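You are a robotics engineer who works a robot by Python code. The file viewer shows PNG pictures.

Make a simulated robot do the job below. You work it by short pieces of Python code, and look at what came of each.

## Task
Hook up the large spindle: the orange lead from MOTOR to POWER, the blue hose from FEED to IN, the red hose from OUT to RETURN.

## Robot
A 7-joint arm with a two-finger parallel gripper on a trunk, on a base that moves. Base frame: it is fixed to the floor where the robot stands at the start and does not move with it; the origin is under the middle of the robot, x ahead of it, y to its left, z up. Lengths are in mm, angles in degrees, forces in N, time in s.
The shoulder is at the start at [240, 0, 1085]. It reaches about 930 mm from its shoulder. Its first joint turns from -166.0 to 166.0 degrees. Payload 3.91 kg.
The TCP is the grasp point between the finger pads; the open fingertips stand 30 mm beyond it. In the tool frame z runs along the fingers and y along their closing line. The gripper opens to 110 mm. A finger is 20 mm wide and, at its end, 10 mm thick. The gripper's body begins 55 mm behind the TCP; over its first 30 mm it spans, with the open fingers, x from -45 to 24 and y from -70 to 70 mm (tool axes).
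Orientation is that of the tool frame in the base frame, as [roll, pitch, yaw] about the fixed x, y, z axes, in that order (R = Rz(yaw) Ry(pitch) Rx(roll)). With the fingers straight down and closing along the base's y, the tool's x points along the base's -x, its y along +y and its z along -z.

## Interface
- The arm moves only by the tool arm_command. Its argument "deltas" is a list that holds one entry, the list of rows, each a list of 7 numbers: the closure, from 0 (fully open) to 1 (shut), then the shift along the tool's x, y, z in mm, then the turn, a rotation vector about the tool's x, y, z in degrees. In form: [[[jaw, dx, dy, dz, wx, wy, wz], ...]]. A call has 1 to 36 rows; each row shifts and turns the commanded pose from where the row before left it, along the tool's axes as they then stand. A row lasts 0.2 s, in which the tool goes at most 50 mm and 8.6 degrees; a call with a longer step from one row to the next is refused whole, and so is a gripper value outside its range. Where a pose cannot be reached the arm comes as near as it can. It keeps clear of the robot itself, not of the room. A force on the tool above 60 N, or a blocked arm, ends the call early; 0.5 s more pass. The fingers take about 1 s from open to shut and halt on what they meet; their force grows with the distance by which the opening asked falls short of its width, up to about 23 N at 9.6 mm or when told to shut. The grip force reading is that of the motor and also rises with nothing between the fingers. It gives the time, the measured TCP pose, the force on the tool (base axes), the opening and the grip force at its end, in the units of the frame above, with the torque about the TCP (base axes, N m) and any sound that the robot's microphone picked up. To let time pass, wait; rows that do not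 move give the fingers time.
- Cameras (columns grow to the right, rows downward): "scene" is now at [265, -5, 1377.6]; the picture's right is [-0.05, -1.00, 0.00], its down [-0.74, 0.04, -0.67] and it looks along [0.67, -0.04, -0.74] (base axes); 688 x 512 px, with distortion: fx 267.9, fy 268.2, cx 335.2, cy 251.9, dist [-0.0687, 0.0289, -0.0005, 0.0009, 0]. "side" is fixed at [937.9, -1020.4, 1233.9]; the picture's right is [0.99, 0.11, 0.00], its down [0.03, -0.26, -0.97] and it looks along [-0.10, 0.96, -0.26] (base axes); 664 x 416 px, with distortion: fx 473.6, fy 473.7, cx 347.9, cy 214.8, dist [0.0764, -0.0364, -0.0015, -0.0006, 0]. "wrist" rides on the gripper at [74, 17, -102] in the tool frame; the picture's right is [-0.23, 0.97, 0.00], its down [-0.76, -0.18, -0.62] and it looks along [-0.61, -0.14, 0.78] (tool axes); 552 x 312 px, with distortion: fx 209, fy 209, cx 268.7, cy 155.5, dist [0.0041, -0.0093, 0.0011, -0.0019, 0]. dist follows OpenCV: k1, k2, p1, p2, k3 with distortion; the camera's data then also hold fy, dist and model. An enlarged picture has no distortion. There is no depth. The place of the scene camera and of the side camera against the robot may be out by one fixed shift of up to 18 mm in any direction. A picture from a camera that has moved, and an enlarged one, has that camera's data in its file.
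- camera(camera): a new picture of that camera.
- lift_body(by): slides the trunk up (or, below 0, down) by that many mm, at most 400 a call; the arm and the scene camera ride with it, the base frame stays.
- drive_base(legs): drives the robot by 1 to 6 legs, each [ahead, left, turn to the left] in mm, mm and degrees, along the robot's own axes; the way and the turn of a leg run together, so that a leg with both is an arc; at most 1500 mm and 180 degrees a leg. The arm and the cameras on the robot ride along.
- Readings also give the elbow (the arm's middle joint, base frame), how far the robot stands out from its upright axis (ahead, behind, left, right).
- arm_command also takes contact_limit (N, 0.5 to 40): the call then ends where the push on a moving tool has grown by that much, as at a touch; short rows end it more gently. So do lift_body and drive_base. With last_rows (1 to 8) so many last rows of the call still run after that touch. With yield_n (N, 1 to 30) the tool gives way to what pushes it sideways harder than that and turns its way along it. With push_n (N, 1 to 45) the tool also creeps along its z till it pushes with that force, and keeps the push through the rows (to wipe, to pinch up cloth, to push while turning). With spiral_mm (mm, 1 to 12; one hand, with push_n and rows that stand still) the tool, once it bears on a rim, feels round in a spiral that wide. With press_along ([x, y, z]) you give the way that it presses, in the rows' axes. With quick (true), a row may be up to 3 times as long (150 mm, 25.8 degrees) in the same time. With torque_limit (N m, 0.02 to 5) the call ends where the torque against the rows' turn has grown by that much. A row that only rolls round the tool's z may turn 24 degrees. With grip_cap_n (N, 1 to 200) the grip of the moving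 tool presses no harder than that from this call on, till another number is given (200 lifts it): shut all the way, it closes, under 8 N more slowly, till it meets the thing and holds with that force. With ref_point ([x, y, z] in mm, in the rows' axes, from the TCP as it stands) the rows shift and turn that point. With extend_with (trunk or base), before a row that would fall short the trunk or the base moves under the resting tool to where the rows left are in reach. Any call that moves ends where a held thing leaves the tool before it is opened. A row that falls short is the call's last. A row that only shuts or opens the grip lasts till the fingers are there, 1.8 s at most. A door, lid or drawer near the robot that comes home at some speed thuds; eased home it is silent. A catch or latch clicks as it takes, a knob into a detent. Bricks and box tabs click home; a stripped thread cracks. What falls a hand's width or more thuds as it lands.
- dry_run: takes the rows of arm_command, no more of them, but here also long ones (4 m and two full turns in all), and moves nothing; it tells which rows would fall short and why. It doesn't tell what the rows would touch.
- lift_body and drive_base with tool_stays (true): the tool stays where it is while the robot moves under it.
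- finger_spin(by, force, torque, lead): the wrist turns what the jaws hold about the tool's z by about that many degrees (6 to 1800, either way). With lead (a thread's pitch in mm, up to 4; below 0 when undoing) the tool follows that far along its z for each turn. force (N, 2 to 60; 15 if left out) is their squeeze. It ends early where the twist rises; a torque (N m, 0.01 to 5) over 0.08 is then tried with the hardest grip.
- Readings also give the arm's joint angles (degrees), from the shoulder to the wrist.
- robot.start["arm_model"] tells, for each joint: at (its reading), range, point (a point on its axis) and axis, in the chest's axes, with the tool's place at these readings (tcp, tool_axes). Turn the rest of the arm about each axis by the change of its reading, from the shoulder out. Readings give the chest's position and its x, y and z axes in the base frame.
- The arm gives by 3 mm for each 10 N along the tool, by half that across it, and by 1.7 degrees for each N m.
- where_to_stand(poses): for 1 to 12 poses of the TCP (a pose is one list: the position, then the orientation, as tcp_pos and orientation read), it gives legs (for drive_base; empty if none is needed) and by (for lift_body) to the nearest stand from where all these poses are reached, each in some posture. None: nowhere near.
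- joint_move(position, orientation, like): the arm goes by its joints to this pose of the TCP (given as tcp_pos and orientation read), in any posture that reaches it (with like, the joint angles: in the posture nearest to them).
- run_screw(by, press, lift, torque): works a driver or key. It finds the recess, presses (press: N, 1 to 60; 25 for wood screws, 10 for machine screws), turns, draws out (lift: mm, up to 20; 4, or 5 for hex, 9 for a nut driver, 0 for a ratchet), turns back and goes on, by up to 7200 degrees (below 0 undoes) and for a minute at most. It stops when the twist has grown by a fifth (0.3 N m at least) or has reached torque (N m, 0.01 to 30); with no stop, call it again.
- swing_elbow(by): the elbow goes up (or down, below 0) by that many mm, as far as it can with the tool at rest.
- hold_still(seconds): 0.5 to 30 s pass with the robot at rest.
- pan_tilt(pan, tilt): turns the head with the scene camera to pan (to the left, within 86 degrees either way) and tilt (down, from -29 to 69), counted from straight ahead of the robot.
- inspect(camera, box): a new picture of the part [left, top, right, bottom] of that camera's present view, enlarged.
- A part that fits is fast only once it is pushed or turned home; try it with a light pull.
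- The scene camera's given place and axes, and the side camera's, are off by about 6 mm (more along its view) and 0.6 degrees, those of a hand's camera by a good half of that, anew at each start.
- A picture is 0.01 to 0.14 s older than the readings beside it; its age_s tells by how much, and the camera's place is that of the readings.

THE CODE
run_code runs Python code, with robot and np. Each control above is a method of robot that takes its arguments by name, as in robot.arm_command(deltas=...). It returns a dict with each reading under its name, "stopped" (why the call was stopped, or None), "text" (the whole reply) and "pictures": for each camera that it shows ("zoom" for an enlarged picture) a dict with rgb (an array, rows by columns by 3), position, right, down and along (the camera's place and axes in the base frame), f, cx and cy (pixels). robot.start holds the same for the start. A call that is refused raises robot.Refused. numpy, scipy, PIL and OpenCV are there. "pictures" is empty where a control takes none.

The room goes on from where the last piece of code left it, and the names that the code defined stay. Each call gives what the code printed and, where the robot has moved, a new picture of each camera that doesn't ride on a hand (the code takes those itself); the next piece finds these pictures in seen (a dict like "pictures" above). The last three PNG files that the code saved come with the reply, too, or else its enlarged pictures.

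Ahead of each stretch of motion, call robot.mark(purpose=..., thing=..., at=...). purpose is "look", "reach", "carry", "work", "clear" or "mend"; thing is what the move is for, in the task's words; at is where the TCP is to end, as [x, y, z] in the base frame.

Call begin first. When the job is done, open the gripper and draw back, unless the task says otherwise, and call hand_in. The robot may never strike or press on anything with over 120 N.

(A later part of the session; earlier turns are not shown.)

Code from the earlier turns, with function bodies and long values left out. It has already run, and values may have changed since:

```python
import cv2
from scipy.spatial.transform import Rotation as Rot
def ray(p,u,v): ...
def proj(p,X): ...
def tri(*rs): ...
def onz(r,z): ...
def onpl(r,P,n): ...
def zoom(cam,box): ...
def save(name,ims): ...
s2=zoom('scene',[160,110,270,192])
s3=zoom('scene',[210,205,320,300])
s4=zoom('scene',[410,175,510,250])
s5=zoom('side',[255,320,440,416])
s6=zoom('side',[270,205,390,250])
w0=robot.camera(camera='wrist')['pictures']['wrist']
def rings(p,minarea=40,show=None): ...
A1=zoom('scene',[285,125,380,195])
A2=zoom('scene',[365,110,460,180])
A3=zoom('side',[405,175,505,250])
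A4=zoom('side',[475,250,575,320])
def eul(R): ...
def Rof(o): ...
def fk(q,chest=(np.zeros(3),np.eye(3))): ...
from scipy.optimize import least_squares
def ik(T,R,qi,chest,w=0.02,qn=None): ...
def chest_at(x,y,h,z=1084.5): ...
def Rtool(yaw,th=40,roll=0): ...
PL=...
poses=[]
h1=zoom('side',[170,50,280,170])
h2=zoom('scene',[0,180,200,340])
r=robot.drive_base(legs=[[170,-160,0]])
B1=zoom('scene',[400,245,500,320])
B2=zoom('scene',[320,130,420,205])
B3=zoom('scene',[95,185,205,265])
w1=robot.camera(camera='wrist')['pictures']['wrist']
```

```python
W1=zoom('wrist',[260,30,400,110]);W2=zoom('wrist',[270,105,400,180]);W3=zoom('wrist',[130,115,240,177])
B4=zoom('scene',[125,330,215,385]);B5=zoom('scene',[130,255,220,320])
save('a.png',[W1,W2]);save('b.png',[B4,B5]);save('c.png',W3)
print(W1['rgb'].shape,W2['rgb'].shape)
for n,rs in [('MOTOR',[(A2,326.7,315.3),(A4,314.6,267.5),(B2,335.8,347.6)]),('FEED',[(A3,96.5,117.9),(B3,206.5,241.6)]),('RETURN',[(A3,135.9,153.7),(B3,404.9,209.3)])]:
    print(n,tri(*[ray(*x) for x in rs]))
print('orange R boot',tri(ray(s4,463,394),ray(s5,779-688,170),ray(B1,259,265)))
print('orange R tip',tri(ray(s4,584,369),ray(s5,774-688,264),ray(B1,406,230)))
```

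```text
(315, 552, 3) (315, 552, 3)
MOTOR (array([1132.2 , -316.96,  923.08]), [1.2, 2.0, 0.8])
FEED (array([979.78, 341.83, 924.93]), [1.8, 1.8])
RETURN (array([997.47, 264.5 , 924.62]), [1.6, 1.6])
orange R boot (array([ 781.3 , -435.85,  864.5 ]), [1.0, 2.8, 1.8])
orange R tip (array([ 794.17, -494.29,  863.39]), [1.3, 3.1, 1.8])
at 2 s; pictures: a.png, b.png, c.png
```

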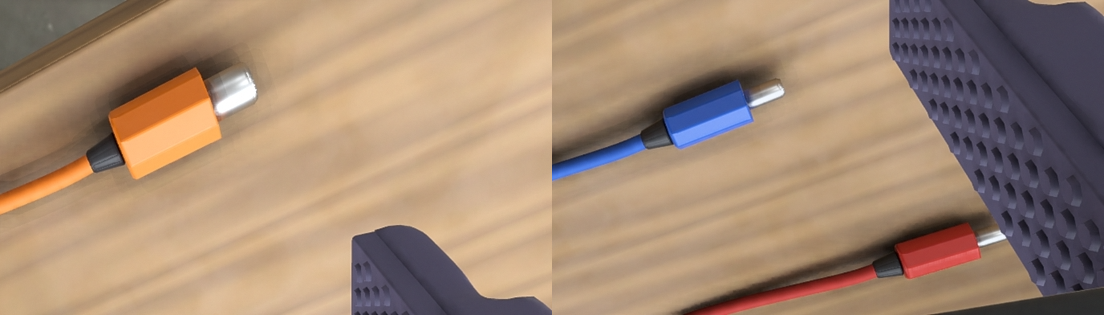

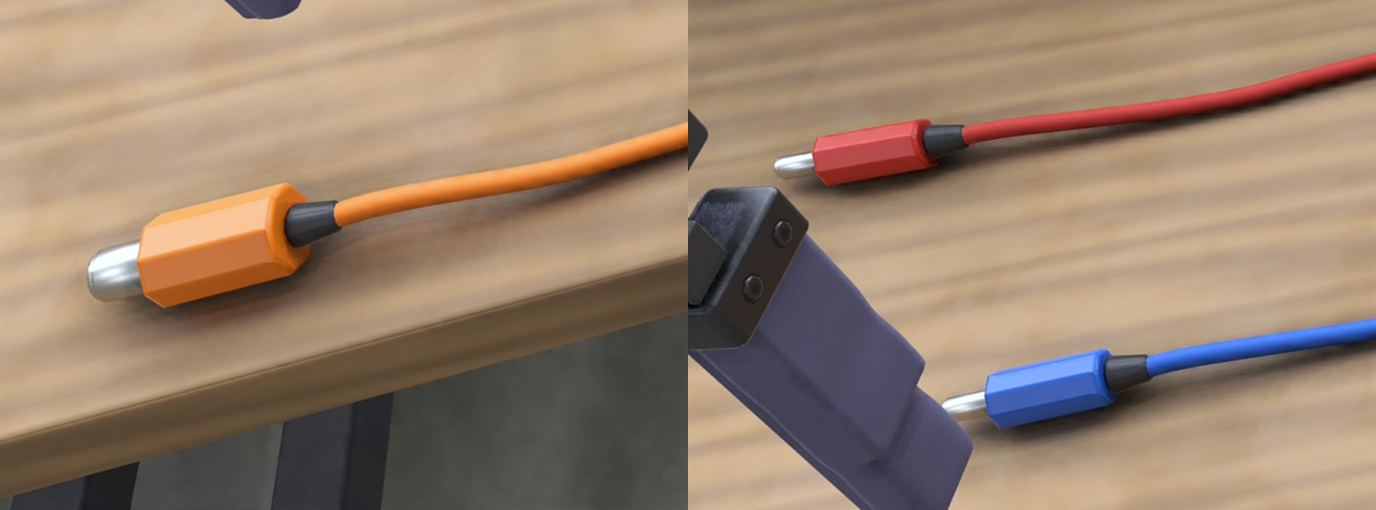

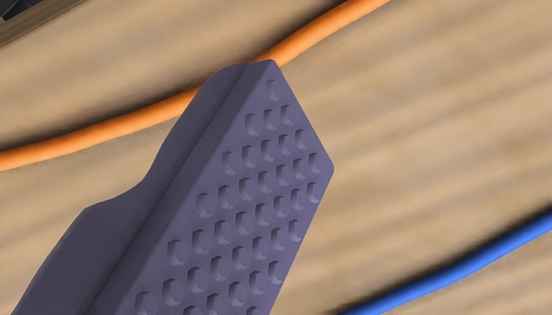

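```python
def state(r):
    return np.array(r['tcp_pos'],float),Rof(r['orientation'])
Tc,Rc=state(r)
for sy,p in ((-1,W3),(1,W1),(1,W2)):
    print([proj(p,Tc+Rc@np.array([sx*10,sy*55,30])) for sx in (1,-1)])
OBS=[]
def ob(name,cam,p,u,v,s=1.0):
    # s: sigma in px of that picture
    o,d=ray(p,u,v);C=np.array([p['right'],p['down'],p['along']]).T
    U,_,Vt=np.linalg.svd(C);C=U@Vt
    OBS.append((name,cam,o,C,C.T@d,s/p['f']))
for n,p,q in [('IN',(A1,225.6,302.2),(A3,301.6,304.4)),('OUT',(A1,360.4,282.7),(A3,355.7,353.3)),('POWER',(A1,290.8,197.2),(A3,334.3,214.5)),('MOTOR',(A2,326.7,315.3),(A4,314.6,267.5)),('FEED',(B3,206.5,241.6),(A3,96.5,117.9)),('RETURN',(B3,404.9,209.3),(A3,135.9,153.7))]:
    ob(n,'scene',*p);ob(n,'side',*q)
ob('MOTOR','scene',B2,335.8,347.6)
for n,p,q in [('rRt',(254,124),(1286-688,183)),('bRt',(494,217),(1069-688,311)),('oRt',(584,369),(774-688,264))]:
    ob(n,'scene',s4,*p,2.5);ob(n,'side',s5,*q,2)
ob('oRt','scene',B1,406,230,3)
for n,p in [('rRb',(147,140)),('bRb',(384,238)),('oRb',(463,394))]: ob(n,'scene',s4,*p,2)
ob('oRb','scene',B1,259,265,2);ob('bRb','scene',B1,194,45,2);ob('rRb','side',s5,1253-688,98,3);ob('bRb','side',s5,1048-688,207,3)
for n,p,q in [('rLb',(238,96),(541,204)),('bLb',(386,216),(322,254)),('oLb',(339,396),(85,237))]:
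    ob(n,'scene',s3,*p,2);ob(n,'side',s6,*q,3)
ob('oLb','scene',B4,335,215,2);ob('rLb','scene',B5,963-688,135,2);ob('bLb','scene',B5,1147-688,365,2)
ob('oLb','wrist',W1,90,161,1.5);ob('bLb','wrist',W2,644-552,139,1.5);ob('rLb','wrist',W2,875-552,270,1.5)
ob('oLb','wrist',w0,435/2-.25,358/2-.25,1)
CAMS=['scene','side','wrist'];PRI={'scene':(10,.6),'side':(10,.6),'wrist':(3,.35)}
CAL={c_:np.zeros(6) for c_ in CAMS};PTS={};KNOWN={};EXTRA=[]
def corr(cam,o,C,dc,cal=None):
    k=(cal or CAL)[cam]
    return o+C@k[:3],C@Rot.from_rotvec(np.radians(k[3:])).as_matrix()@dc
def BA(verbose=True):
    global CAL
    names=[n for n in dict.fromkeys(o[0] for o in OBS) if n not in KNOWN and sum(o[0]==n for o in OBS)>1]
    obs=[o for o in OBS if o[0] in names or o[0] in KNOWN]
    X0=[tri(*[corr(o[1],o[2],o[3],o[4]) for o in obs if o[0]==n])[0] for n in names]
    def un(x):
        cal={c_:x[6*i:6*i+6] for i,c_ in enumerate(CAMS)}
        P={n:x[18+3*i:21+3*i] for i,n in enumerate(names)};P.update(KNOWN);return cal,P
    def f(x,det=False):
        cal,P=un(x);res=[];D=[]
        RR={c_:Rot.from_rotvec(np.radians(cal[c_][3:])).as_matrix() for c_ in CAMS}
        for n,cam,o,C,dc,s in obs:
            v=RR[cam].T@(C.T@(P[n]-o)-cal[cam][:3]);L=np.linalg.norm(v)
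            e=np.cross(v,dc);sg=np.hypot(s*L,0.4)
            res+=list(e/sg);D.append((n,cam,round(float(np.linalg.norm(e)),2)))
        for c_ in CAMS: res+=list(cal[c_][:3]/PRI[c_][0])+list(cal[c_][3:]/PRI[c_][1])
        for g in EXTRA: res+=list(g(P))
        return D if det else np.array(res)
    s=least_squares(f,np.r_[np.concatenate([CAL[c_] for c_ in CAMS]),np.ravel(X0)],loss='soft_l1')
    CAL,P=un(s.x);PTS.update(P)
    cov=np.linalg.inv(s.jac.T@s.jac);sd=np.sqrt(np.diag(cov))
    if verbose:
        for i,c_ in enumerate(CAMS): print(c_,CAL[c_],sd[6*i:6*i+6])
        for i,n in enumerate(names): print(n,P[n],sd[18+3*i:21+3*i])
        print([d for d in f(s.x,True) if d[2]>0.8])
BA()
```

```text
[array([306.09,  50.36]), array([364.37, 159.77])]
[array([339.45, 241.16]), array([339.63, 345.32])]
[array([324.41, -57.26]), array([324.61,  54.73])]
scene [-5.41  1.02 -2.9   0.03 -0.22  0.1 ] [4.34 4.85 3.85 0.29 0.25 0.2 ]
side [ 4.27 -1.85  7.25  0.18  0.03  0.14] [6.39 6.54 6.25 0.28 0.27 0.38]
wrist [-1.05  0.04  0.21  0.06 -0.12  0.14] [3.11 2.85 2.87 0.34 0.33 0.31]
IN [1058.04   25.07  924.79] [4.06 3.89 4.29]
OUT [1072.33  -37.35  924.49] [4.12 3.88 4.32]
POWER [1065.04   -6.38  970.88] [4.16 3.86 4.24]
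MOTOR [1134.44 -309.24  923.07] [4.64 3.85 4.67]
FEED [983.22 355.23 926.04] [4.12 4.64 4.64]
RETURN [1000.86  276.94  925.66] [4.06 4.39 4.51]
rRt [ 980.92 -408.01  860.24] [4.3  4.18 4.89]
bRt [ 902.3  -495.96  859.52] [4.24 4.3  5.12]
oRt [ 794.54 -485.79  863.51] [3.94 4.17 5.03]
rRb [ 968.65 -349.27  862.97] [4.28 4.09 4.77]
bRb [ 889.11 -437.14  861.59] [4.06 4.01 4.92]
oRb [ 783.39 -428.89  862.49] [5.22 4.76 6.75]
rLb [861.64 237.51 863.78] [3.84 3.98 4.23]
bLb [765.52 146.46 863.3 ] [3.53 3.72 3.96]
oLb [651.35 154.43 866.03] [3.35 3.63 3.91]
[('rRb', 'side', 0.81), ('oLb', 'wrist', 3.21)]
at 2 s; pictures: none, as the robot has not moved
```

```python
def chest(r):
    return (np.array(r['chest position'],float),np.array(r['chest axes'],float).T if False else Rot.from_euler('z',r['robot x, y, heading'][2],degrees=True).as_matrix())
G=np.array([789,-457,864.]);R=Rtool(-78);T=G-(24+90)*R[:,2]
q,e=ik(T,R,np.array([87,94,-99,125,-128,98,116.]),chest(r));print(q,e)
qa=np.array(r['joint angles'])
for s in np.linspace(0,1,9):
    p_,r_,pts=fk(qa+(q-qa)*s,chest(r));print(np.round(p_),np.round(r_[:,2],2),np.round(pts[3]))
robot.mark(purpose='reach',thing='orange lead',at=list(G-24*R[:,2]))
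r=robot.joint_move(position=list(T),orientation=list(eul(R)),like=list(q))
print(r['text'])
w2=robot.camera(camera='wrist')['pictures']['wrist']
save('a.png',cv2.resize(w2['rgb'],None,fx=2,fy=2,interpolation=cv2.INTER_CUBIC))
```

```text
[  81.91   97.68  -89.38  133.64 -115.94  109.95  124.91] 0.003389848860361357
[ 634.  141. 1062.] [-0.  0. -1.] [ 771. -156. 1112.]
[ 692.  101. 1044.] [ 0.09 -0.03 -1.  ] [ 768. -217. 1115.]
[ 743.   49. 1027.] [ 0.17 -0.08 -0.98] [ 754. -276. 1118.]
[ 783.  -14. 1011.] [ 0.22 -0.16 -0.96] [ 730. -333. 1121.]
[810. -85. 996.] [ 0.26 -0.25 -0.93] [ 697. -384. 1124.]
[ 824. -160.  983.] [ 0.26 -0.35 -0.9 ] [ 656. -429. 1127.]
[ 822. -238.  971.] [ 0.24 -0.45 -0.86] [ 607. -467. 1129.]
[ 805. -314.  961.] [ 0.2  -0.55 -0.81] [ 553. -496. 1132.]
[ 774. -385.  951.] [ 0.13 -0.63 -0.77] [ 495. -515. 1135.]
clock: 6.3
tcp_pos: [774.5, -385.7, 952.1]
orientation: [-179.8, -39.8, -78.2]
wrist_force: [0.0, -0.2, 0.9]
wrist_torque: [0.0, -0.03, -0.03]
opening: 110.0
finger_force: 0.1
joint angles: [81.8, 97.8, -89.1, 133.5, -115.6, 109.8, 124.9]
elbow: [494.5, -516.1, 1136.3]
trunk travel left (down, up): [-600.0, 82.0]
robot x, y, heading: [172.2, -166.6, -0.2]
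stands out: [675.0, 340.0, 340.0, 419.0]
chest position: [310.8, -166.1, 1086.9]
chest axes: [[1.0, -0.0067, 0.0001], [0.0067, 1.0, 0.0], [-0.0001, 0.0, 1.0]]
head pan, tilt: [-3.0, 47.7]
at 6 s; pictures: scene, side, a.png
```

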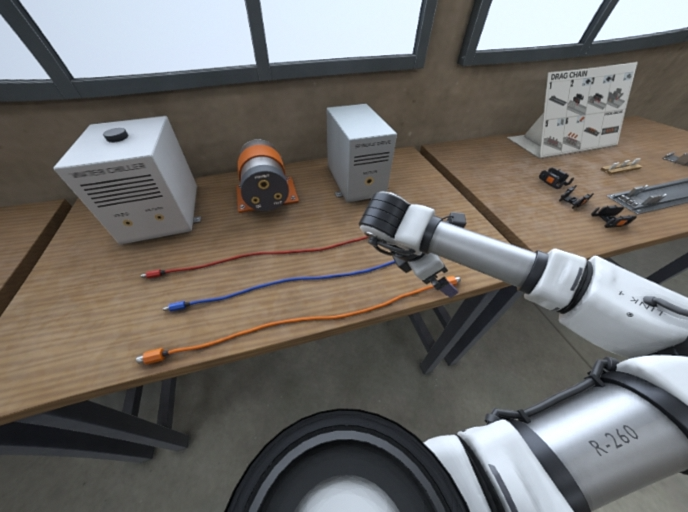

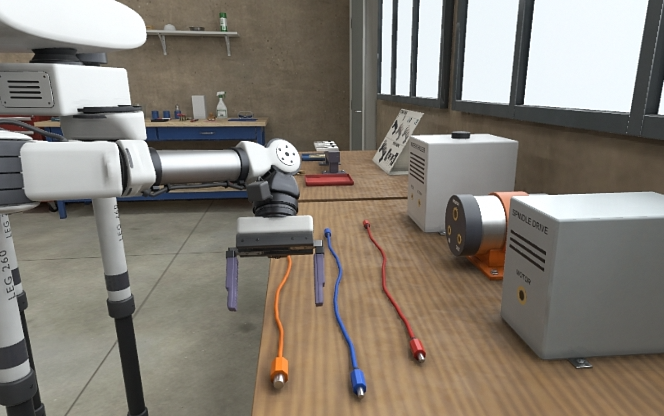

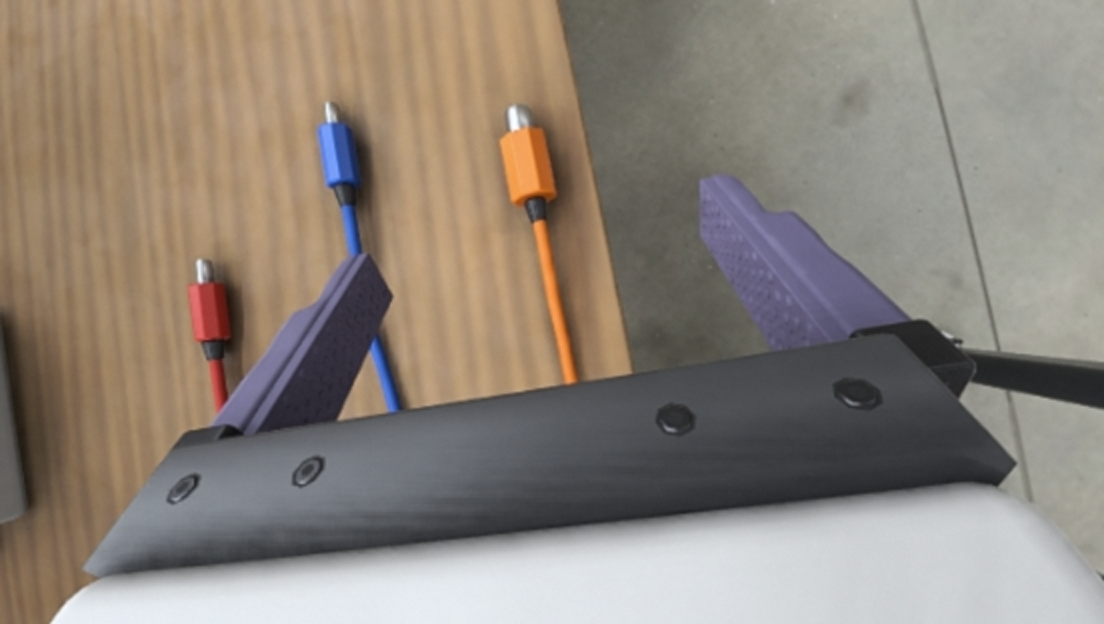

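```python
Tc,Rc=state(r)
W4=zoom('wrist',[205,45,325,115]);W5=zoom('wrist',[110,42,230,112]);W6=zoom('wrist',[50,120,170,190])
C1=zoom('scene',[215,150,325,232]);C2=zoom('scene',[95,180,205,262]);C3=zoom('side',[215,245,335,320])
print(rings(C1),rings(C2))
def up(p,k=2): return cv2.resize(p['rgb'],None,fx=k,fy=k,interpolation=cv2.INTER_CUBIC)
save('a.png',np.vstack([np.hstack([W4['rgb'],W5['rgb']]),np.hstack([W6['rgb'],W6['rgb']*0])]));save('b.png',[C1,C2]);save('c.png',up(C3))
for sy in (-1,1):print([proj(C3,Tc+Rc@np.array([sx*10,sy*55,30]))*2 for sx in (1,-1)])
print(W4['rgb'].shape)
```

```text
[((258.757080078125, 313.8465270996094), (36.42939758300781, 45.77541732788086), 90.71123504638672), ((397.8433837890625, 290.91021728515625), (36.25649642944336, 43.95417404174805), 83.67337799072266), ((309.0687561035156, 217.04859924316406), (52.62401580810547, 62.53104019165039), 92.18445587158203)] [((206.86447143554688, 266.88134765625), (32.84371566772461, 59.317508697509766), 102.56143951416016), ((404.6636657714844, 234.2050018310547), (33.49855422973633, 54.848716735839844), 102.18798828125)]
[array([1185.16,  615.66]), array([1181.17,  653.66])]
[array([326.57, 655.32]), array([345.02, 692.86])]
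(315, 552, 3)
at 6 s; pictures: a.png, b.png, c.png
```

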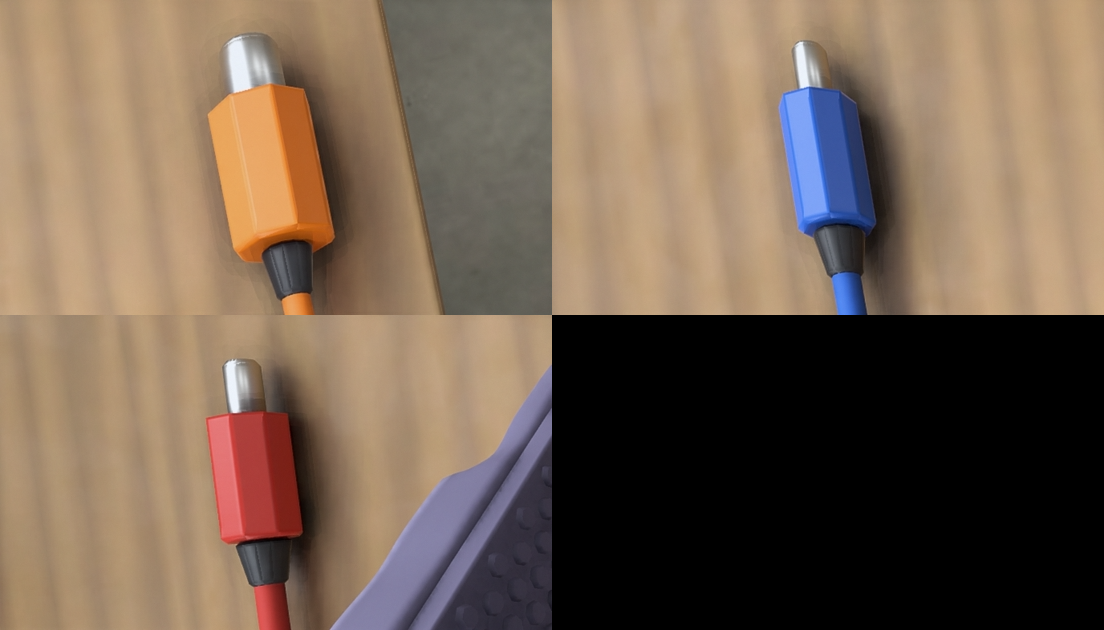

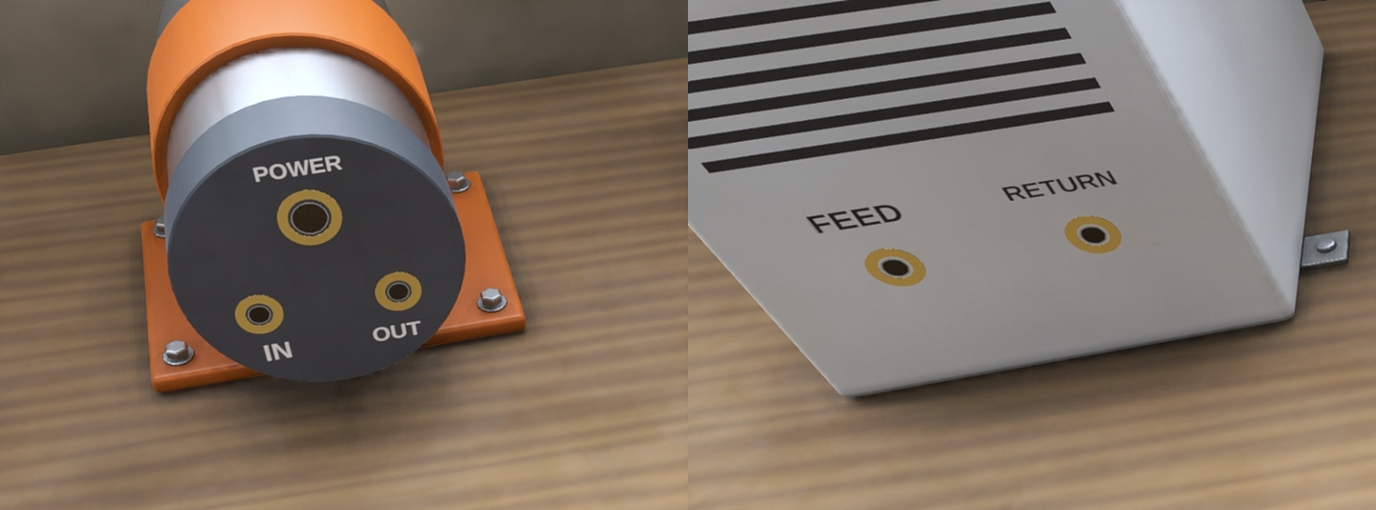

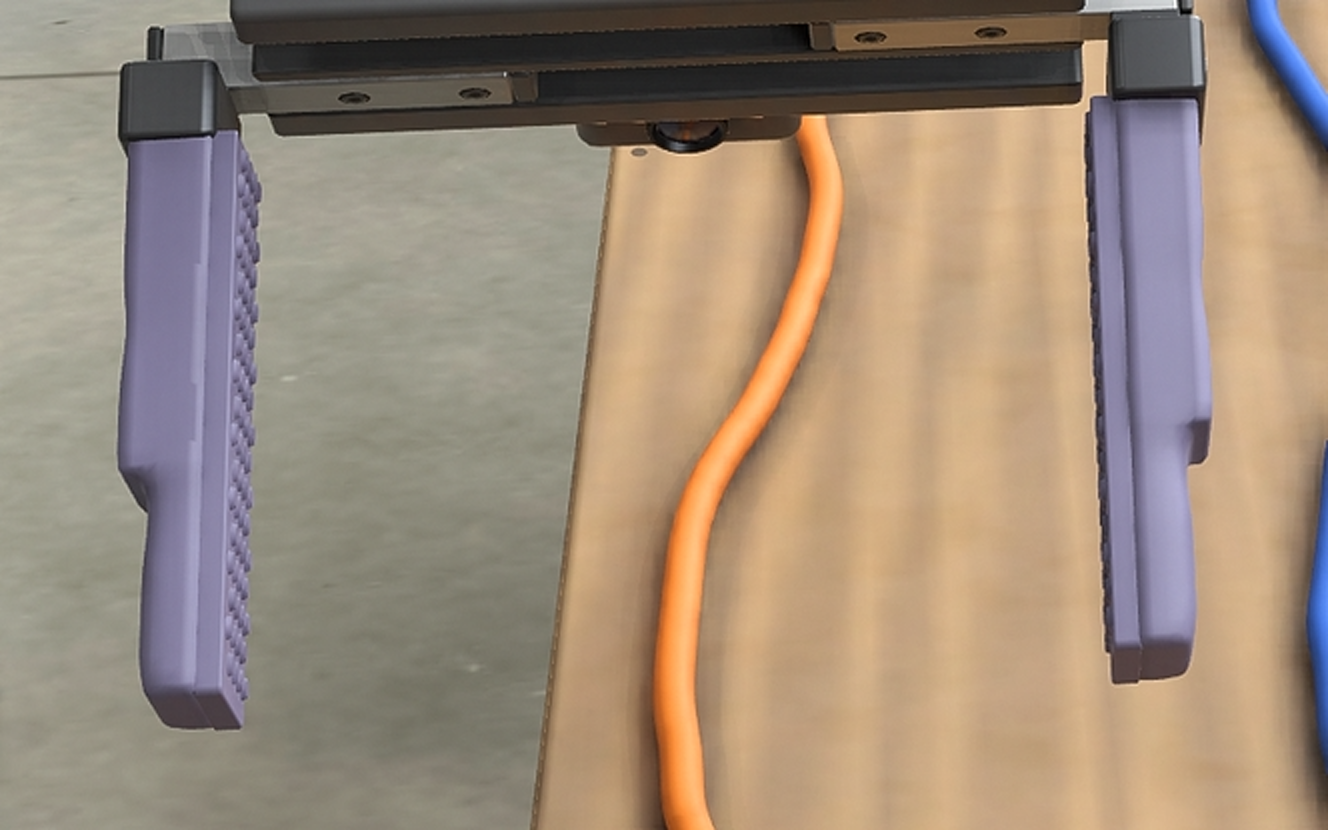

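```python
FOBS=[]
def fob(cam,p,u,v,T,R,op,sx,sy,s=1.5):
    o,d=ray(p,u,v);C=np.array([p['right'],p['down'],p['along']]).T
    U,_,Vt=np.linalg.svd(C);C=U@Vt
    FOBS.append((cam,o,C,C.T@d,s/p['f'],T.copy(),R.copy(),op,sx,sy))
FG=np.array([1.,10,30])
def BA(verbose=True,only=None):
    global CAL,FG
    names=[n for n in dict.fromkeys(o[0] for o in OBS) if sum(o[0]==n for o in OBS)>1]
    obs=[o for o in OBS if o[0] in names]
    X0=[tri(*[corr(o[1],o[2],o[3],o[4]) for o in obs if o[0]==n])[0] for n in names]
    def un(x):
        cal={c_:x[6*i:6*i+6] for i,c_ in enumerate(CAMS)}
        P={n:x[21+3*i:24+3*i] for i,n in enumerate(names)};return cal,P,x[18:21]
    def f(x,det=False):
        cal,P,fg=un(x);res=[];D=[]
        RR={c_:Rot.from_rotvec(np.radians(cal[c_][3:])).as_matrix() for c_ in CAMS}
        def one(n,X,cam,o,C,dc,s):
            v=RR[cam].T@(C.T@(X-o)-cal[cam][:3]);L=np.sqrt(v@v)
            e=v-dc*(v@dc);sg=np.hypot(s*L,0.5)
            res.extend(e/sg)
            if det: D.append((n,cam,round(float(np.linalg.norm(e)),2)))
        for n,cam,o,C,dc,s in obs: one(n,P[n],cam,o,C,dc,s)
        for cam,o,C,dc,s,T,R,op,sx,sy in FOBS: one('fing',T+R@np.array([sx*fg[1],sy*(op/2+fg[0]),fg[2]]),cam,o,C,dc,s)
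        for c_ in CAMS: res+=list(cal[c_][:3]/PRI[c_][0])+list(cal[c_][3:]/PRI[c_][1])
        res+=list((fg-[1,10,30])/[1,.7,.5])
        for g in EXTRA: res+=list(g(P))
        return D if det else np.array(res)
    s=least_squares(f,np.r_[np.concatenate([CAL[c_] for c_ in CAMS]),FG,np.ravel(X0)],loss='soft_l1')
    CAL,P,FG=un(s.x);PTS.update(P)
    cov=np.linalg.inv(s.jac.T@s.jac);sd=np.sqrt(np.diag(cov))
    if verbose:
        for i,c_ in enumerate(CAMS): print(c_,CAL[c_],sd[6*i:6*i+6])
        print('finger',FG)
        for i,n in enumerate(names):
            if only is None or n in only: print(n,P[n],sd[21+3*i:24+3*i])
        print([d for d in f(s.x,True) if d[2]>0.9])
T1,R1=np.array([634.5,139.5,1060.1]),Rof([179.9,0,179.6])
fob('wrist',W3,273,59,T1,R1,110,1,-1);fob('wrist',W3,335,168,T1,R1,110,-1,-1);fob('wrist',W1,352,235,T1,R1,110,1,1);fob('wrist',W2,890-552,56,T1,R1,110,-1,1,2)
for u,v,sx,sy in [(1112,645,1,-1),(1112,683,-1,-1),(222,689,1,1),(243,729,-1,1)]: fob('side',C3,u/2-.25,v/2-.25,Tc,Rc,110,sx,sy)
for n,p,u,v in [('IN',C1,258.8,313.8),('OUT',C1,397.8,290.9),('POWER',C1,309.1,217),('FEED',C2,206.9,266.9),('RETURN',C2,404.7,234.2)]: ob(n,'scene',p,u,v)
ob('oRb','wrist',W4,296,297,1.5);ob('bRb','wrist',W5,847-552,275,1.5);ob('rRb','wrist',W6,270,584-315,1.5)
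ob('oRt','wrist',W4,247,42,2);ob('bRt','wrist',W5,807-552,45,2);ob('rRt','wrist',W6,241,361-315,2)
OBS[:]=[o for o in OBS if not(o[0]=='oLb' and o[1]=='wrist' and o[5]>0.004)]
BA()
```

```text
scene [-7.74 -4.14 -0.33 -0.26 -0.14 -0.11] [2.56 2.48 1.97 0.23 0.2  0.15]
side [13.95 -0.73  7.    0.13 -0.24  0.36] [3.35 2.42 3.81 0.21 0.22 0.21]
wrist [ 1.7  -1.91  4.74 -0.33 -0.13  0.03] [0.77 1.06 1.33 0.34 0.22 0.19]
finger [ 1.51 10.05 29.86]
IN [1062.73   27.04  921.28] [1.51 1.12 2.03]
OUT [1077.24  -35.5   921.01] [1.45 1.06 1.88]
POWER [1070.07   -4.32  967.42] [1.49 1.11 1.93]
MOTOR [1140.3  -307.98  919.91] [1.68 0.89 1.44]
FEED [986.65 357.65 922.34] [2.33 2.25 3.15]
RETURN [1004.62  279.43  922.  ] [2.1  1.88 2.87]
rRt [ 986.77 -407.18  857.92] [1.39 1.05 1.3 ]
bRt [ 908.3  -495.9   857.75] [1.12 1.16 1.22]
oRt [ 800.23 -486.3   862.18] [0.69 1.02 1.12]
rRb [ 974.1  -348.97  860.24] [1.48 0.97 1.51]
bRb [ 894.53 -437.29  859.52] [1.15 0.92 1.38]
oRb [ 787.03 -427.89  862.72] [0.81 0.93 2.05]
rLb [864.96 239.36 860.83] [2.2 1.4 2.8]
bLb [768.9  148.2  860.73] [1.75 1.02 2.46]
oLb [654.41 155.97 864.  ] [1.53 0.89 2.55]
[('rRb', 'side', 1.25), ('bRb', 'side', 0.95)]
at 6 s; pictures: none, as the robot has not moved
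```

```python
from scipy.spatial.transform import Slerp,RotationSpline
from scipy.interpolate import CubicSpline,PchipInterpolator
def cray(cam,p,u,v):
    o,d=ray(p,u,v);C=np.array([p['right'],p['down'],p['along']]).T
    U,_,Vt=np.linalg.svd(C);C=U@Vt
    return corr(cam,o,C,C.T@d)
def cpic(cam,p):
    C=np.array([p['right'],p['down'],p['along']]).T;U,_,Vt=np.linalg.svd(C);C=U@Vt;k=CAL[cam]
    C2=C@Rot.from_rotvec(np.radians(k[3:])).as_matrix()
    q=dict(p);q.update(position=np.array(p['position'])+C@k[:3],right=C2[:,0],down=C2[:,1],along=C2[:,2]);return q
top=[onz(cray('wrist',W4,*uv),874.4) for uv in [(232,95),(271,84),(254,233),(296,224)]]
print(top,np.linalg.norm(top[0]-top[1]),np.linalg.norm(top[0]-top[2]))
def path(T0_,R0_,wps,j0,vmax=40,wmax=7.5,nmin=2):
    """wps: list of (pos,R,jaw). smooth path through them, eased at both ends"""
    Ps=np.array([T0_]+[w[0] for w in wps],float);Rs=Rot.from_matrix([R0_]+[w[1] for w in wps]);Js=[j0]+[w[2] for w in wps]
    seg=[max(np.linalg.norm(Ps[i+1]-Ps[i])/vmax,np.degrees((Rs[i+1]*Rs[i].inv()).magnitude())/wmax,.05) for i in range(len(wps))]
    t=np.r_[0,np.cumsum(seg)]
    fp=PchipInterpolator(t,Ps);fr=Slerp(t,Rs)
    n=max(nmin,int(np.ceil(t[-1]+1.5)))
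    while True:
        v=np.minimum(np.minimum((np.arange(n)+.6)/2,(np.arange(n)[::-1]+.6)/2.5),1);s=np.cumsum(v)/v.sum()*t[-1];s=np.minimum(s,t[-1])
        rows=[];p,Rm=np.array(T0_,float),R0_;pts=[]
        for si in s:
            p2,R2=fp(si),fr(si).as_matrix()
            rows.append([float(np.clip(np.interp(si,t,Js),0,1))]+list(Rm.T@(p2-p))+list(np.degrees(Rot.from_matrix(Rm.T@R2).as_rotvec())))
            p,Rm=p2,R2;pts.append((p,Rm))
        a_=np.array(rows)
        if np.linalg.norm(a_[:,1:4],axis=1).max()<=min(49,vmax*1.2) and np.linalg.norm(a_[:,4:],axis=1).max()<=8.5: break
        n+=1
    return [[float(x) for x in row] for row in rows],pts
JAW=0.
def brief(r):
    print({k:r.get(k) for k in ['stopped','clock','tcp_pos','orientation','wrist_force','wrist_torque','opening','finger_force','joint angles','elbow']})
    for l in r['text'].split('\n'):
        if not any(l.startswith(k) for k in ['clock','tcp_pos','orientation','wrist_force','wrist_torque','opening','finger_force','joint angles','elbow','trunk travel','robot x','stands out','chest','head pan']): print('  >',l)
def go(wps,vmax=40,wmax=7.5,extra=[],frm=None,**kw):
    global r,JAW,CMD
    T_,R_=frm if frm is not None else state(r)
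    rows,pts=path(T_,R_,wps,JAW,vmax,wmax);rows+=extra
    for i in range(0,len(rows),36):
        r=robot.arm_command(deltas=[rows[i:i+36]],**kw)
        if r['stopped']: break
    JAW=rows[-1][0];CMD=(np.array(wps[-1][0],float),wps[-1][1])
    brief(r);T_,R_=state(r)
    print('rows',len(rows),'err',T_-CMD[0],np.degrees(Rot.from_matrix(R_@CMD[1].T).as_rotvec()))
    return r
ax=PTS['oRt']-PTS['oRb'];ax[2]=0;ax/=np.linalg.norm(ax);yaw=np.degrees(np.arctan2(ax[1],ax[0]))
front=(top[0]+top[1])/2;print('yaw',yaw,'front from boot',(front-PTS['oRb'])@ax,'len',(PTS['oRt']-PTS['oRb'])@ax)
G=PTS['oRb']+ax*((front-PTS['oRb'])@ax-16.5);G[2]=862.4
R=Rtool(yaw);T=G-25.2*R[:,2];print(G,T)
robot.mark(purpose='reach',thing='orange lead',at=list(T))
go([(T-30*R[:,2],R,.55),(T,R,.58)],vmax=25)
W7=zoom('wrist',[180,100,360,202]);C4=zoom('side',[235,330,335,400])
save('a.png',up(W7));save('b.png',C4)
```

```text
[array([ 800.57, -469.12,  874.4 ]), array([ 792.06, -471.19,  874.4 ]), array([ 794.8 , -439.19,  874.4 ]), array([ 785.7 , -441.01,  874.4 ])] 8.752894884325176 30.479896320040325
yaw -77.25696651636498 front from boot 43.27509086969873 len 59.88557073428874
[ 792.93 -454.    862.4 ] [ 789.36 -438.2   881.7 ]
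{'stopped': None, 'clock': 7.9, 'tcp_pos': [789.6, -437.8, 881.6], 'orientation': [179.8, -40.2, -77.1], 'wrist_force': [-0.6, -0.7, -0.5], 'wrist_torque': [0.02, 0.03, 0.02], 'opening': 46.1, 'finger_force': 0.0, 'joint angles': [82.9, 101.9, -104.5, 127.5, -123.1, 93.5, 124.5], 'elbow': [486.9, -513.7, 1153.3]}
  > joints allow a turn about the tool's z of: [60.0, -80.0]
rows 6 err [ 0.24  0.4  -0.1 ] [-0.23  0.1   0.03]
at 8 s; pictures: scene, side, a.png, b.png
```

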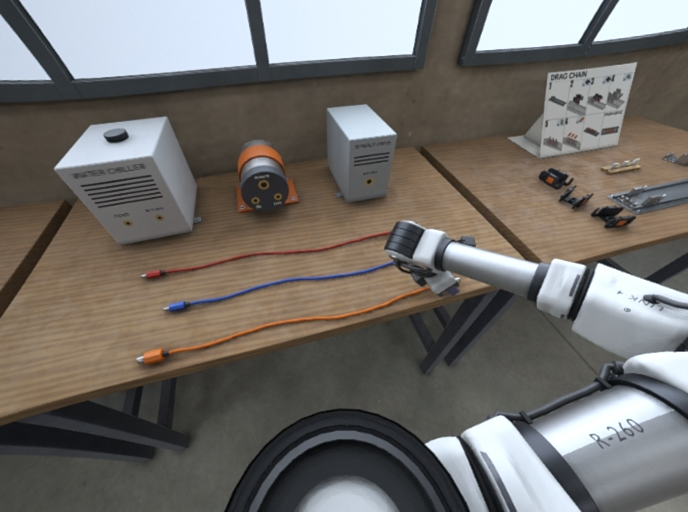

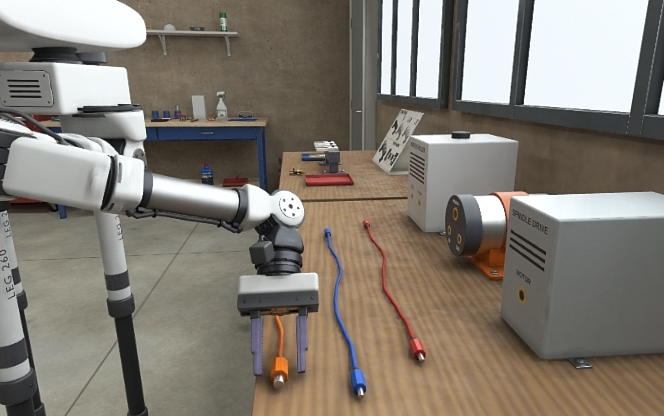

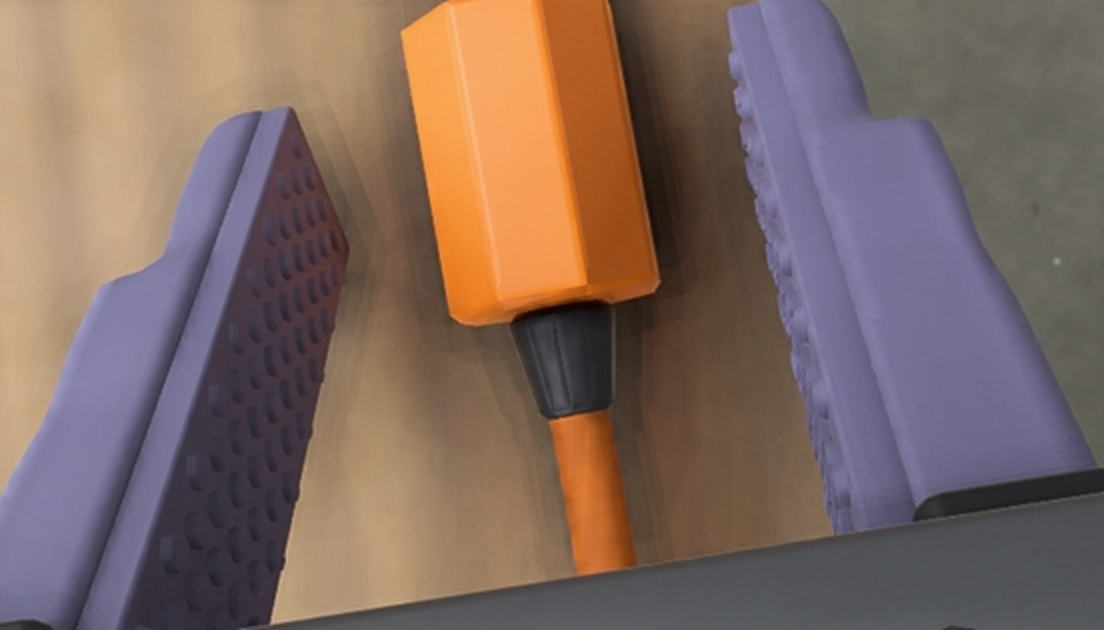

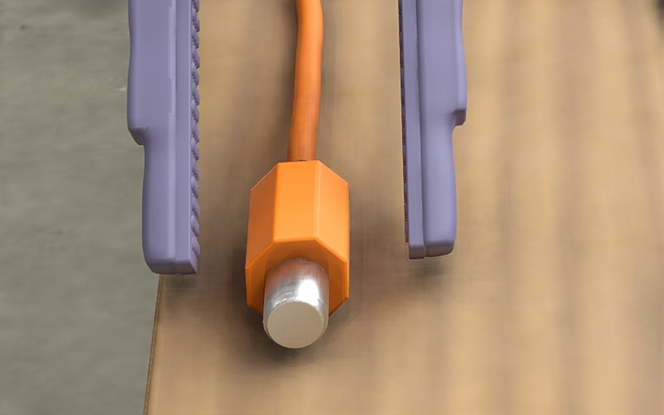

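```python
Tc,Rc=state(r)
W8=zoom('wrist',[190,65,370,167])
fob('wrist',W7,290/2-.25,106/2-.25,Tc,Rc,46.1,1,-1);fob('wrist',W7,350/2-.25,250/2-.25,Tc,Rc,46.1,-1,-1);fob('wrist',W7,727/2-.25,9/2-.25,Tc,Rc,46.1,1,1)
ob('oRb','wrist',W7,579/2-.25,413/2-.25,1.5);ob('oRt','side',C4,295,325,1.5)
fob('side',C4,197,273,Tc,Rc,46.1,-1,1,2);fob('side',C4,409,259,Tc,Rc,46.1,-1,-1,2)
def grip(c,**kw):
    global r,JAW
    r=robot.arm_command(deltas=[[[c,0,0,0,0,0,0]]],**kw);JAW=c;brief(r)
grip(1.0)
W9=zoom('wrist',[190,65,370,167]);C5=zoom('side',[235,330,335,400])
save('a.png',np.vstack([up(W8),up(W9)]));save('b.png',C5)
```

```text
{'stopped': None, 'clock': 9.1, 'tcp_pos': [789.9, -437.7, 881.2], 'orientation': [179.8, -40.2, -77.1], 'wrist_force': [-0.1, 0.3, 0.1], 'wrist_torque': [0.01, 0.0, 0.01], 'opening': 21.3, 'finger_force': 23.0, 'joint angles': [82.8, 101.9, -104.6, 127.5, -123.2, 93.5, 124.5], 'elbow': [488.9, -514.6, 1153.0]}
  > mean force: [-0.06, -0.25, 0.14]
  > joints allow a turn about the tool's z of: [60.0, -80.0]
at 9 s; pictures: scene, side, a.png, b.png
```

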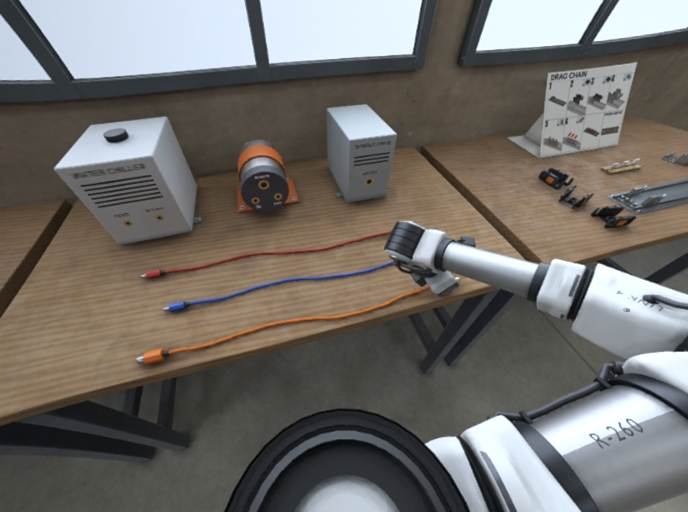

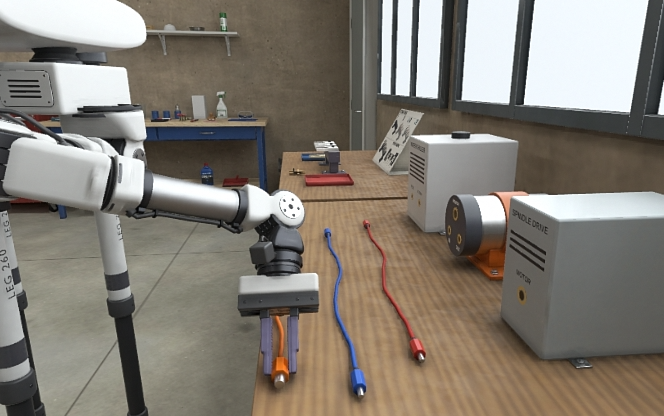

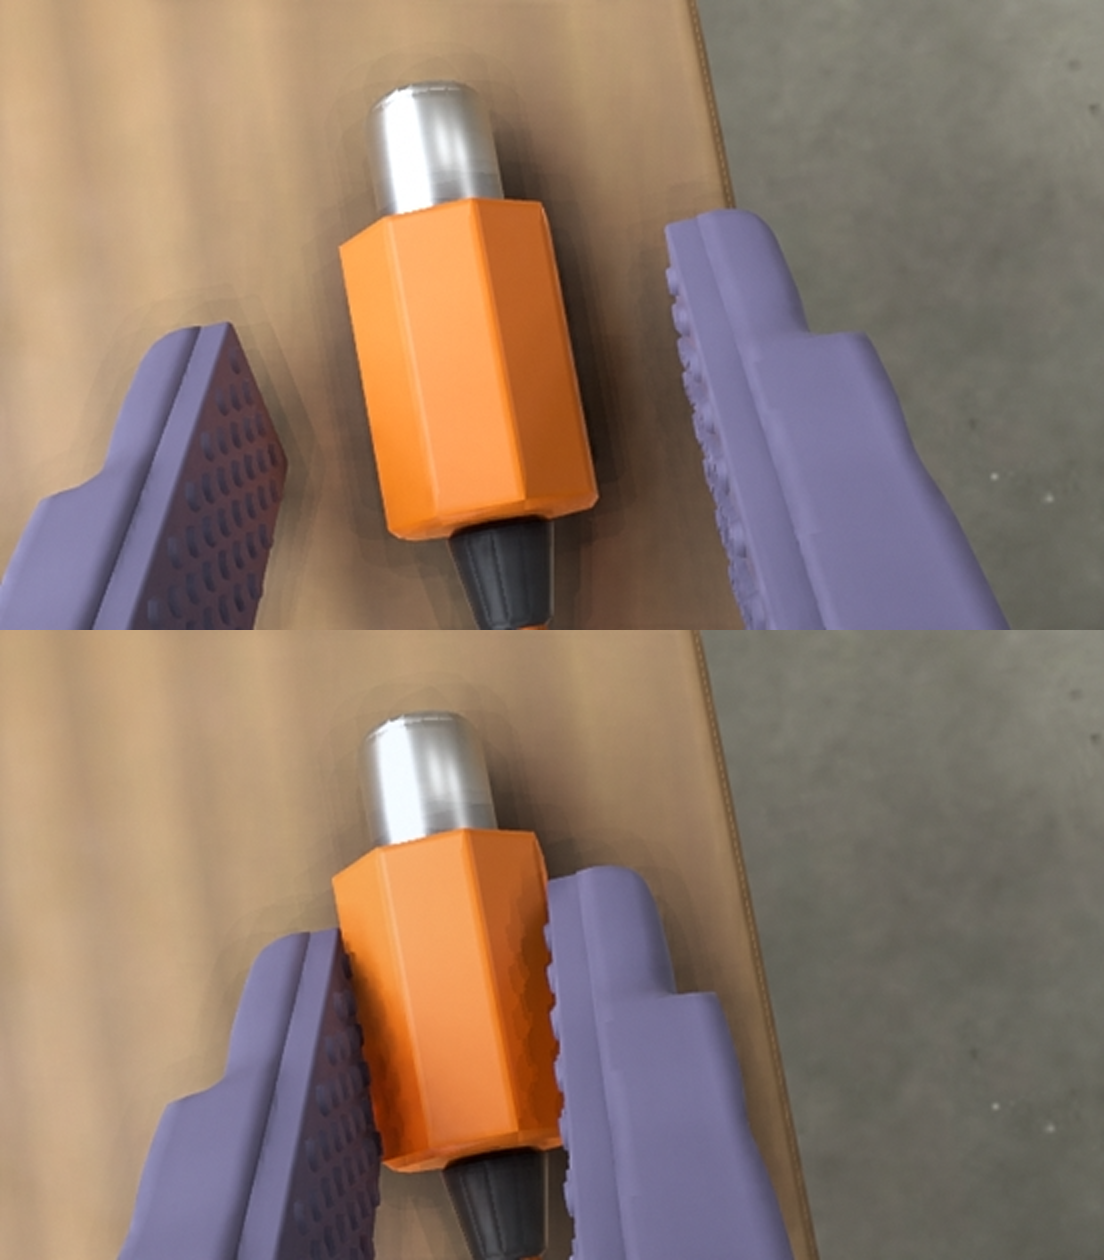

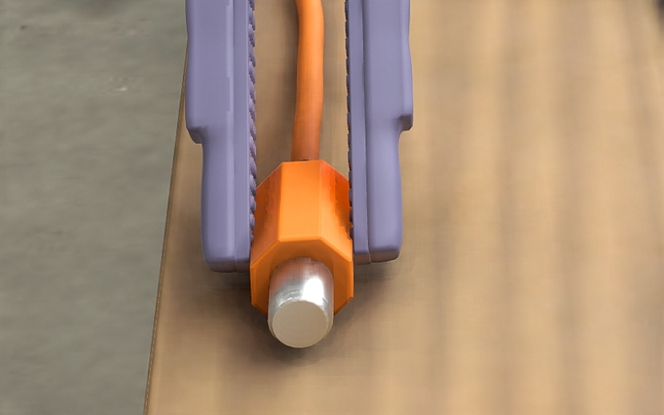

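```python
Tg,Rg=state(r)
ob('oRt','wrist',W8,421/2,101/2,2.5)
BA(only=['MOTOR','POWER','IN','OUT','FEED','RETURN','oRt','oRb'])
tipw,e=tri(cray('wrist',W9,412/2,(733-630)/2),cray('side',C5,299.5,324));print(tipw,e,Rg.T@(tipw-Tg))
def hyaw(cam,p,a_,b_,z=1000):
    d=onz(cray(cam,p,*b_),z)-onz(cray(cam,p,*a_),z);return round(np.degrees(np.arctan2(d[1],d[0]))%180-90,2)
def barlines(cam,p,box,z=1000):
    x0,y0,x1,y1=box;g=cv2.cvtColor(p['rgb'],cv2.COLOR_RGB2GRAY).astype(float)[y0:y1,x0:x1]
    m=(g<(np.percentile(g,3)+np.percentile(g,70))/2).astype(np.uint8);n,lab,st,_=cv2.connectedComponentsWithStats(m);out=[]
    for i in range(1,n):
        if st[i,2]>0.9*(x1-x0) and st[i,4]>300 and st[i,1]>0 and st[i,1]+st[i,3]<y1-y0:
            xs=np.arange(st[i,0]+2,st[i,0]+st[i,2]-2);ys=[np.nonzero(lab[:,x]==i)[0].mean() for x in xs];k=np.polyfit(xs,ys,1)
            out.append(hyaw(cam,p,(x0+xs[0],y0+np.polyval(k,xs[0])),(x0+xs[-1],y0+np.polyval(k,xs[-1])),z))
    return out
print('drive',barlines('scene',B2,(245,135,455,260)),barlines('scene',A2,(270,110,450,220)))
print('chiller',barlines('scene',C2,(40,5,350,185)),barlines('scene',s2,(200,175,470,330)))
for a_,b_ in (('IN','OUT'),('FEED','RETURN'),('FEED','MOTOR'),('POWER','MOTOR')):
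    d=PTS[a_]-PTS[b_];print(a_,b_,np.degrees(np.arctan2(d[1],d[0]))-90,np.linalg.norm(d))
print('spindle',hyaw('scene',C1,(258.8,313.8),(397.8,290.9),921),hyaw('scene',A1,(225.6,302.2),(360.4,282.7),921))
```

```text
scene [-8.96 -3.4   1.48 -0.23 -0.04 -0.11] [2.45 2.32 1.8  0.21 0.19 0.14]
side [10.75 -1.38 11.76  0.02 -0.06  0.27] [2.86 2.32 3.12 0.2  0.19 0.2 ]
wrist [ 2.92 -1.27  5.92 -0.24 -0.33 -0.08] [0.81 0.92 1.31 0.27 0.23 0.21]
finger [ 1.16 10.33 29.91]
IN [1062.18   26.5   920.6 ] [1.42 1.09 1.95]
OUT [1076.45  -35.94  920.51] [1.35 1.04 1.8 ]
POWER [1069.32   -4.76  966.72] [1.39 1.07 1.85]
MOTOR [1138.46 -307.68  920.12] [1.45 0.91 1.37]
FEED [987.25 356.68 920.78] [2.16 2.18 3.  ]
RETURN [1004.95  278.46  920.67] [1.96 1.81 2.74]
oRt [ 800.12 -485.64  861.96] [0.53 0.77 0.89]
oRb [ 786.93 -427.43  862.28] [0.65 0.7  1.74]
[('oRt', 'side', 0.98), ('rRb', 'side', 1.32), ('bRb', 'side', 0.98), ('fing', 'wrist', 1.59), ('fing', 'wrist', 1.69), ('fing', 'wrist', 2.11), ('fing', 'wrist', 1.7)]
[ 801.46 -485.34  861.9 ] [0.4, 0.4] [24.98 -0.79 46.38]
drive [np.float64(12.74), np.float64(12.74), np.float64(12.77)] [np.float64(12.66), np.float64(12.68), np.float64(12.7)]
chiller [np.float64(12.74), np.float64(12.72), np.float64(12.73), np.float64(12.74)] [np.float64(12.71), np.float64(12.71), np.float64(12.71), np.float64(12.71), np.float64(12.71)]
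IN OUT 12.87157623155123 64.04699322381599
FEED RETURN 12.749575607351062 80.19771754109617
FEED MOTOR 12.82264389117583 681.3438181537755
POWER MOTOR 12.858702717357929 314.18461437466414
spindle 12.68 12.73
at 9 s; pictures: none, as the robot has not moved
```

```python
YAW=12.72;N=np.array([np.cos(np.radians(YAW)),np.sin(np.radians(YAW)),0]);L=np.array([-N[1],N[0],0]);UP=np.array([0,0,1.])
def alz(v): return np.array([v@N,v@L,v[2]])
TIP=np.array([25.0,-0.2,46.4]);TH=40.2
def at_sock(name,back,roll=0,dl=0,dz=0):
    R=Rtool(YAW,TH,roll);return PTS[name]-back*N+dl*L+dz*UP-R@TIP,R
T4,R4=at_sock('MOTOR',22);T3,_=at_sock('MOTOR',75,dz=18,dl=-5)
wps=[(Tg+[6,2,45],Rg,1),(np.array([900,-405,1000.]),Rtool(-35),1),(T3,R4,1),(T4,R4,1)]
rows,pts=path(*state(r),wps,1)
d=robot.dry_run(deltas=[rows]);print(d['text'])
robot.mark(purpose='carry',thing='orange lead to MOTOR',at=list(at_sock('MOTOR',-16)[0]))
go(wps)
def box_at(cam,X,w,full=None):
    p=full or (robot.camera(camera=cam)['pictures'][cam]);u,v=proj(cpic(cam,p),X);H,W=p['rgb'].shape[:2];h=w*H/W
    x0=float(np.clip(u-w/2,0,W-w));y0=float(np.clip(v-h/2,0,H-h));return [int(x0),int(y0),int(x0+w),int(y0+h)]
def look(cam,X,w): return zoom(cam,box_at(cam,X,w))
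X=PTS['MOTOR']-25*N
Wa=look('wrist',X,150);Sa=look('side',X,105);Ca=look('scene',X,110)
save('a.png',up(Wa));save('b.png',[Sa,Ca])
```

```text
every row is in reach
{'stopped': None, 'clock': 13.0, 'tcp_pos': [1070.5, -323.3, 941.0], 'orientation': [179.9, -40.4, 12.6], 'wrist_force': [0.6, -0.3, -0.6], 'wrist_torque': [-0.01, -0.02, 0.01], 'opening': 21.3, 'finger_force': 22.9, 'joint angles': [63.5, 94.2, -92.4, 89.4, -96.8, 48.6, 17.1], 'elbow': [600.8, -474.5, 1111.5]}
  > joints allow a turn about the tool's z of: [160.0, -190.0]
rows 17 err [1.29 0.21 1.58] [-0.03 -0.21 -0.18]
at 13 s; pictures: scene, side, a.png, b.png
```

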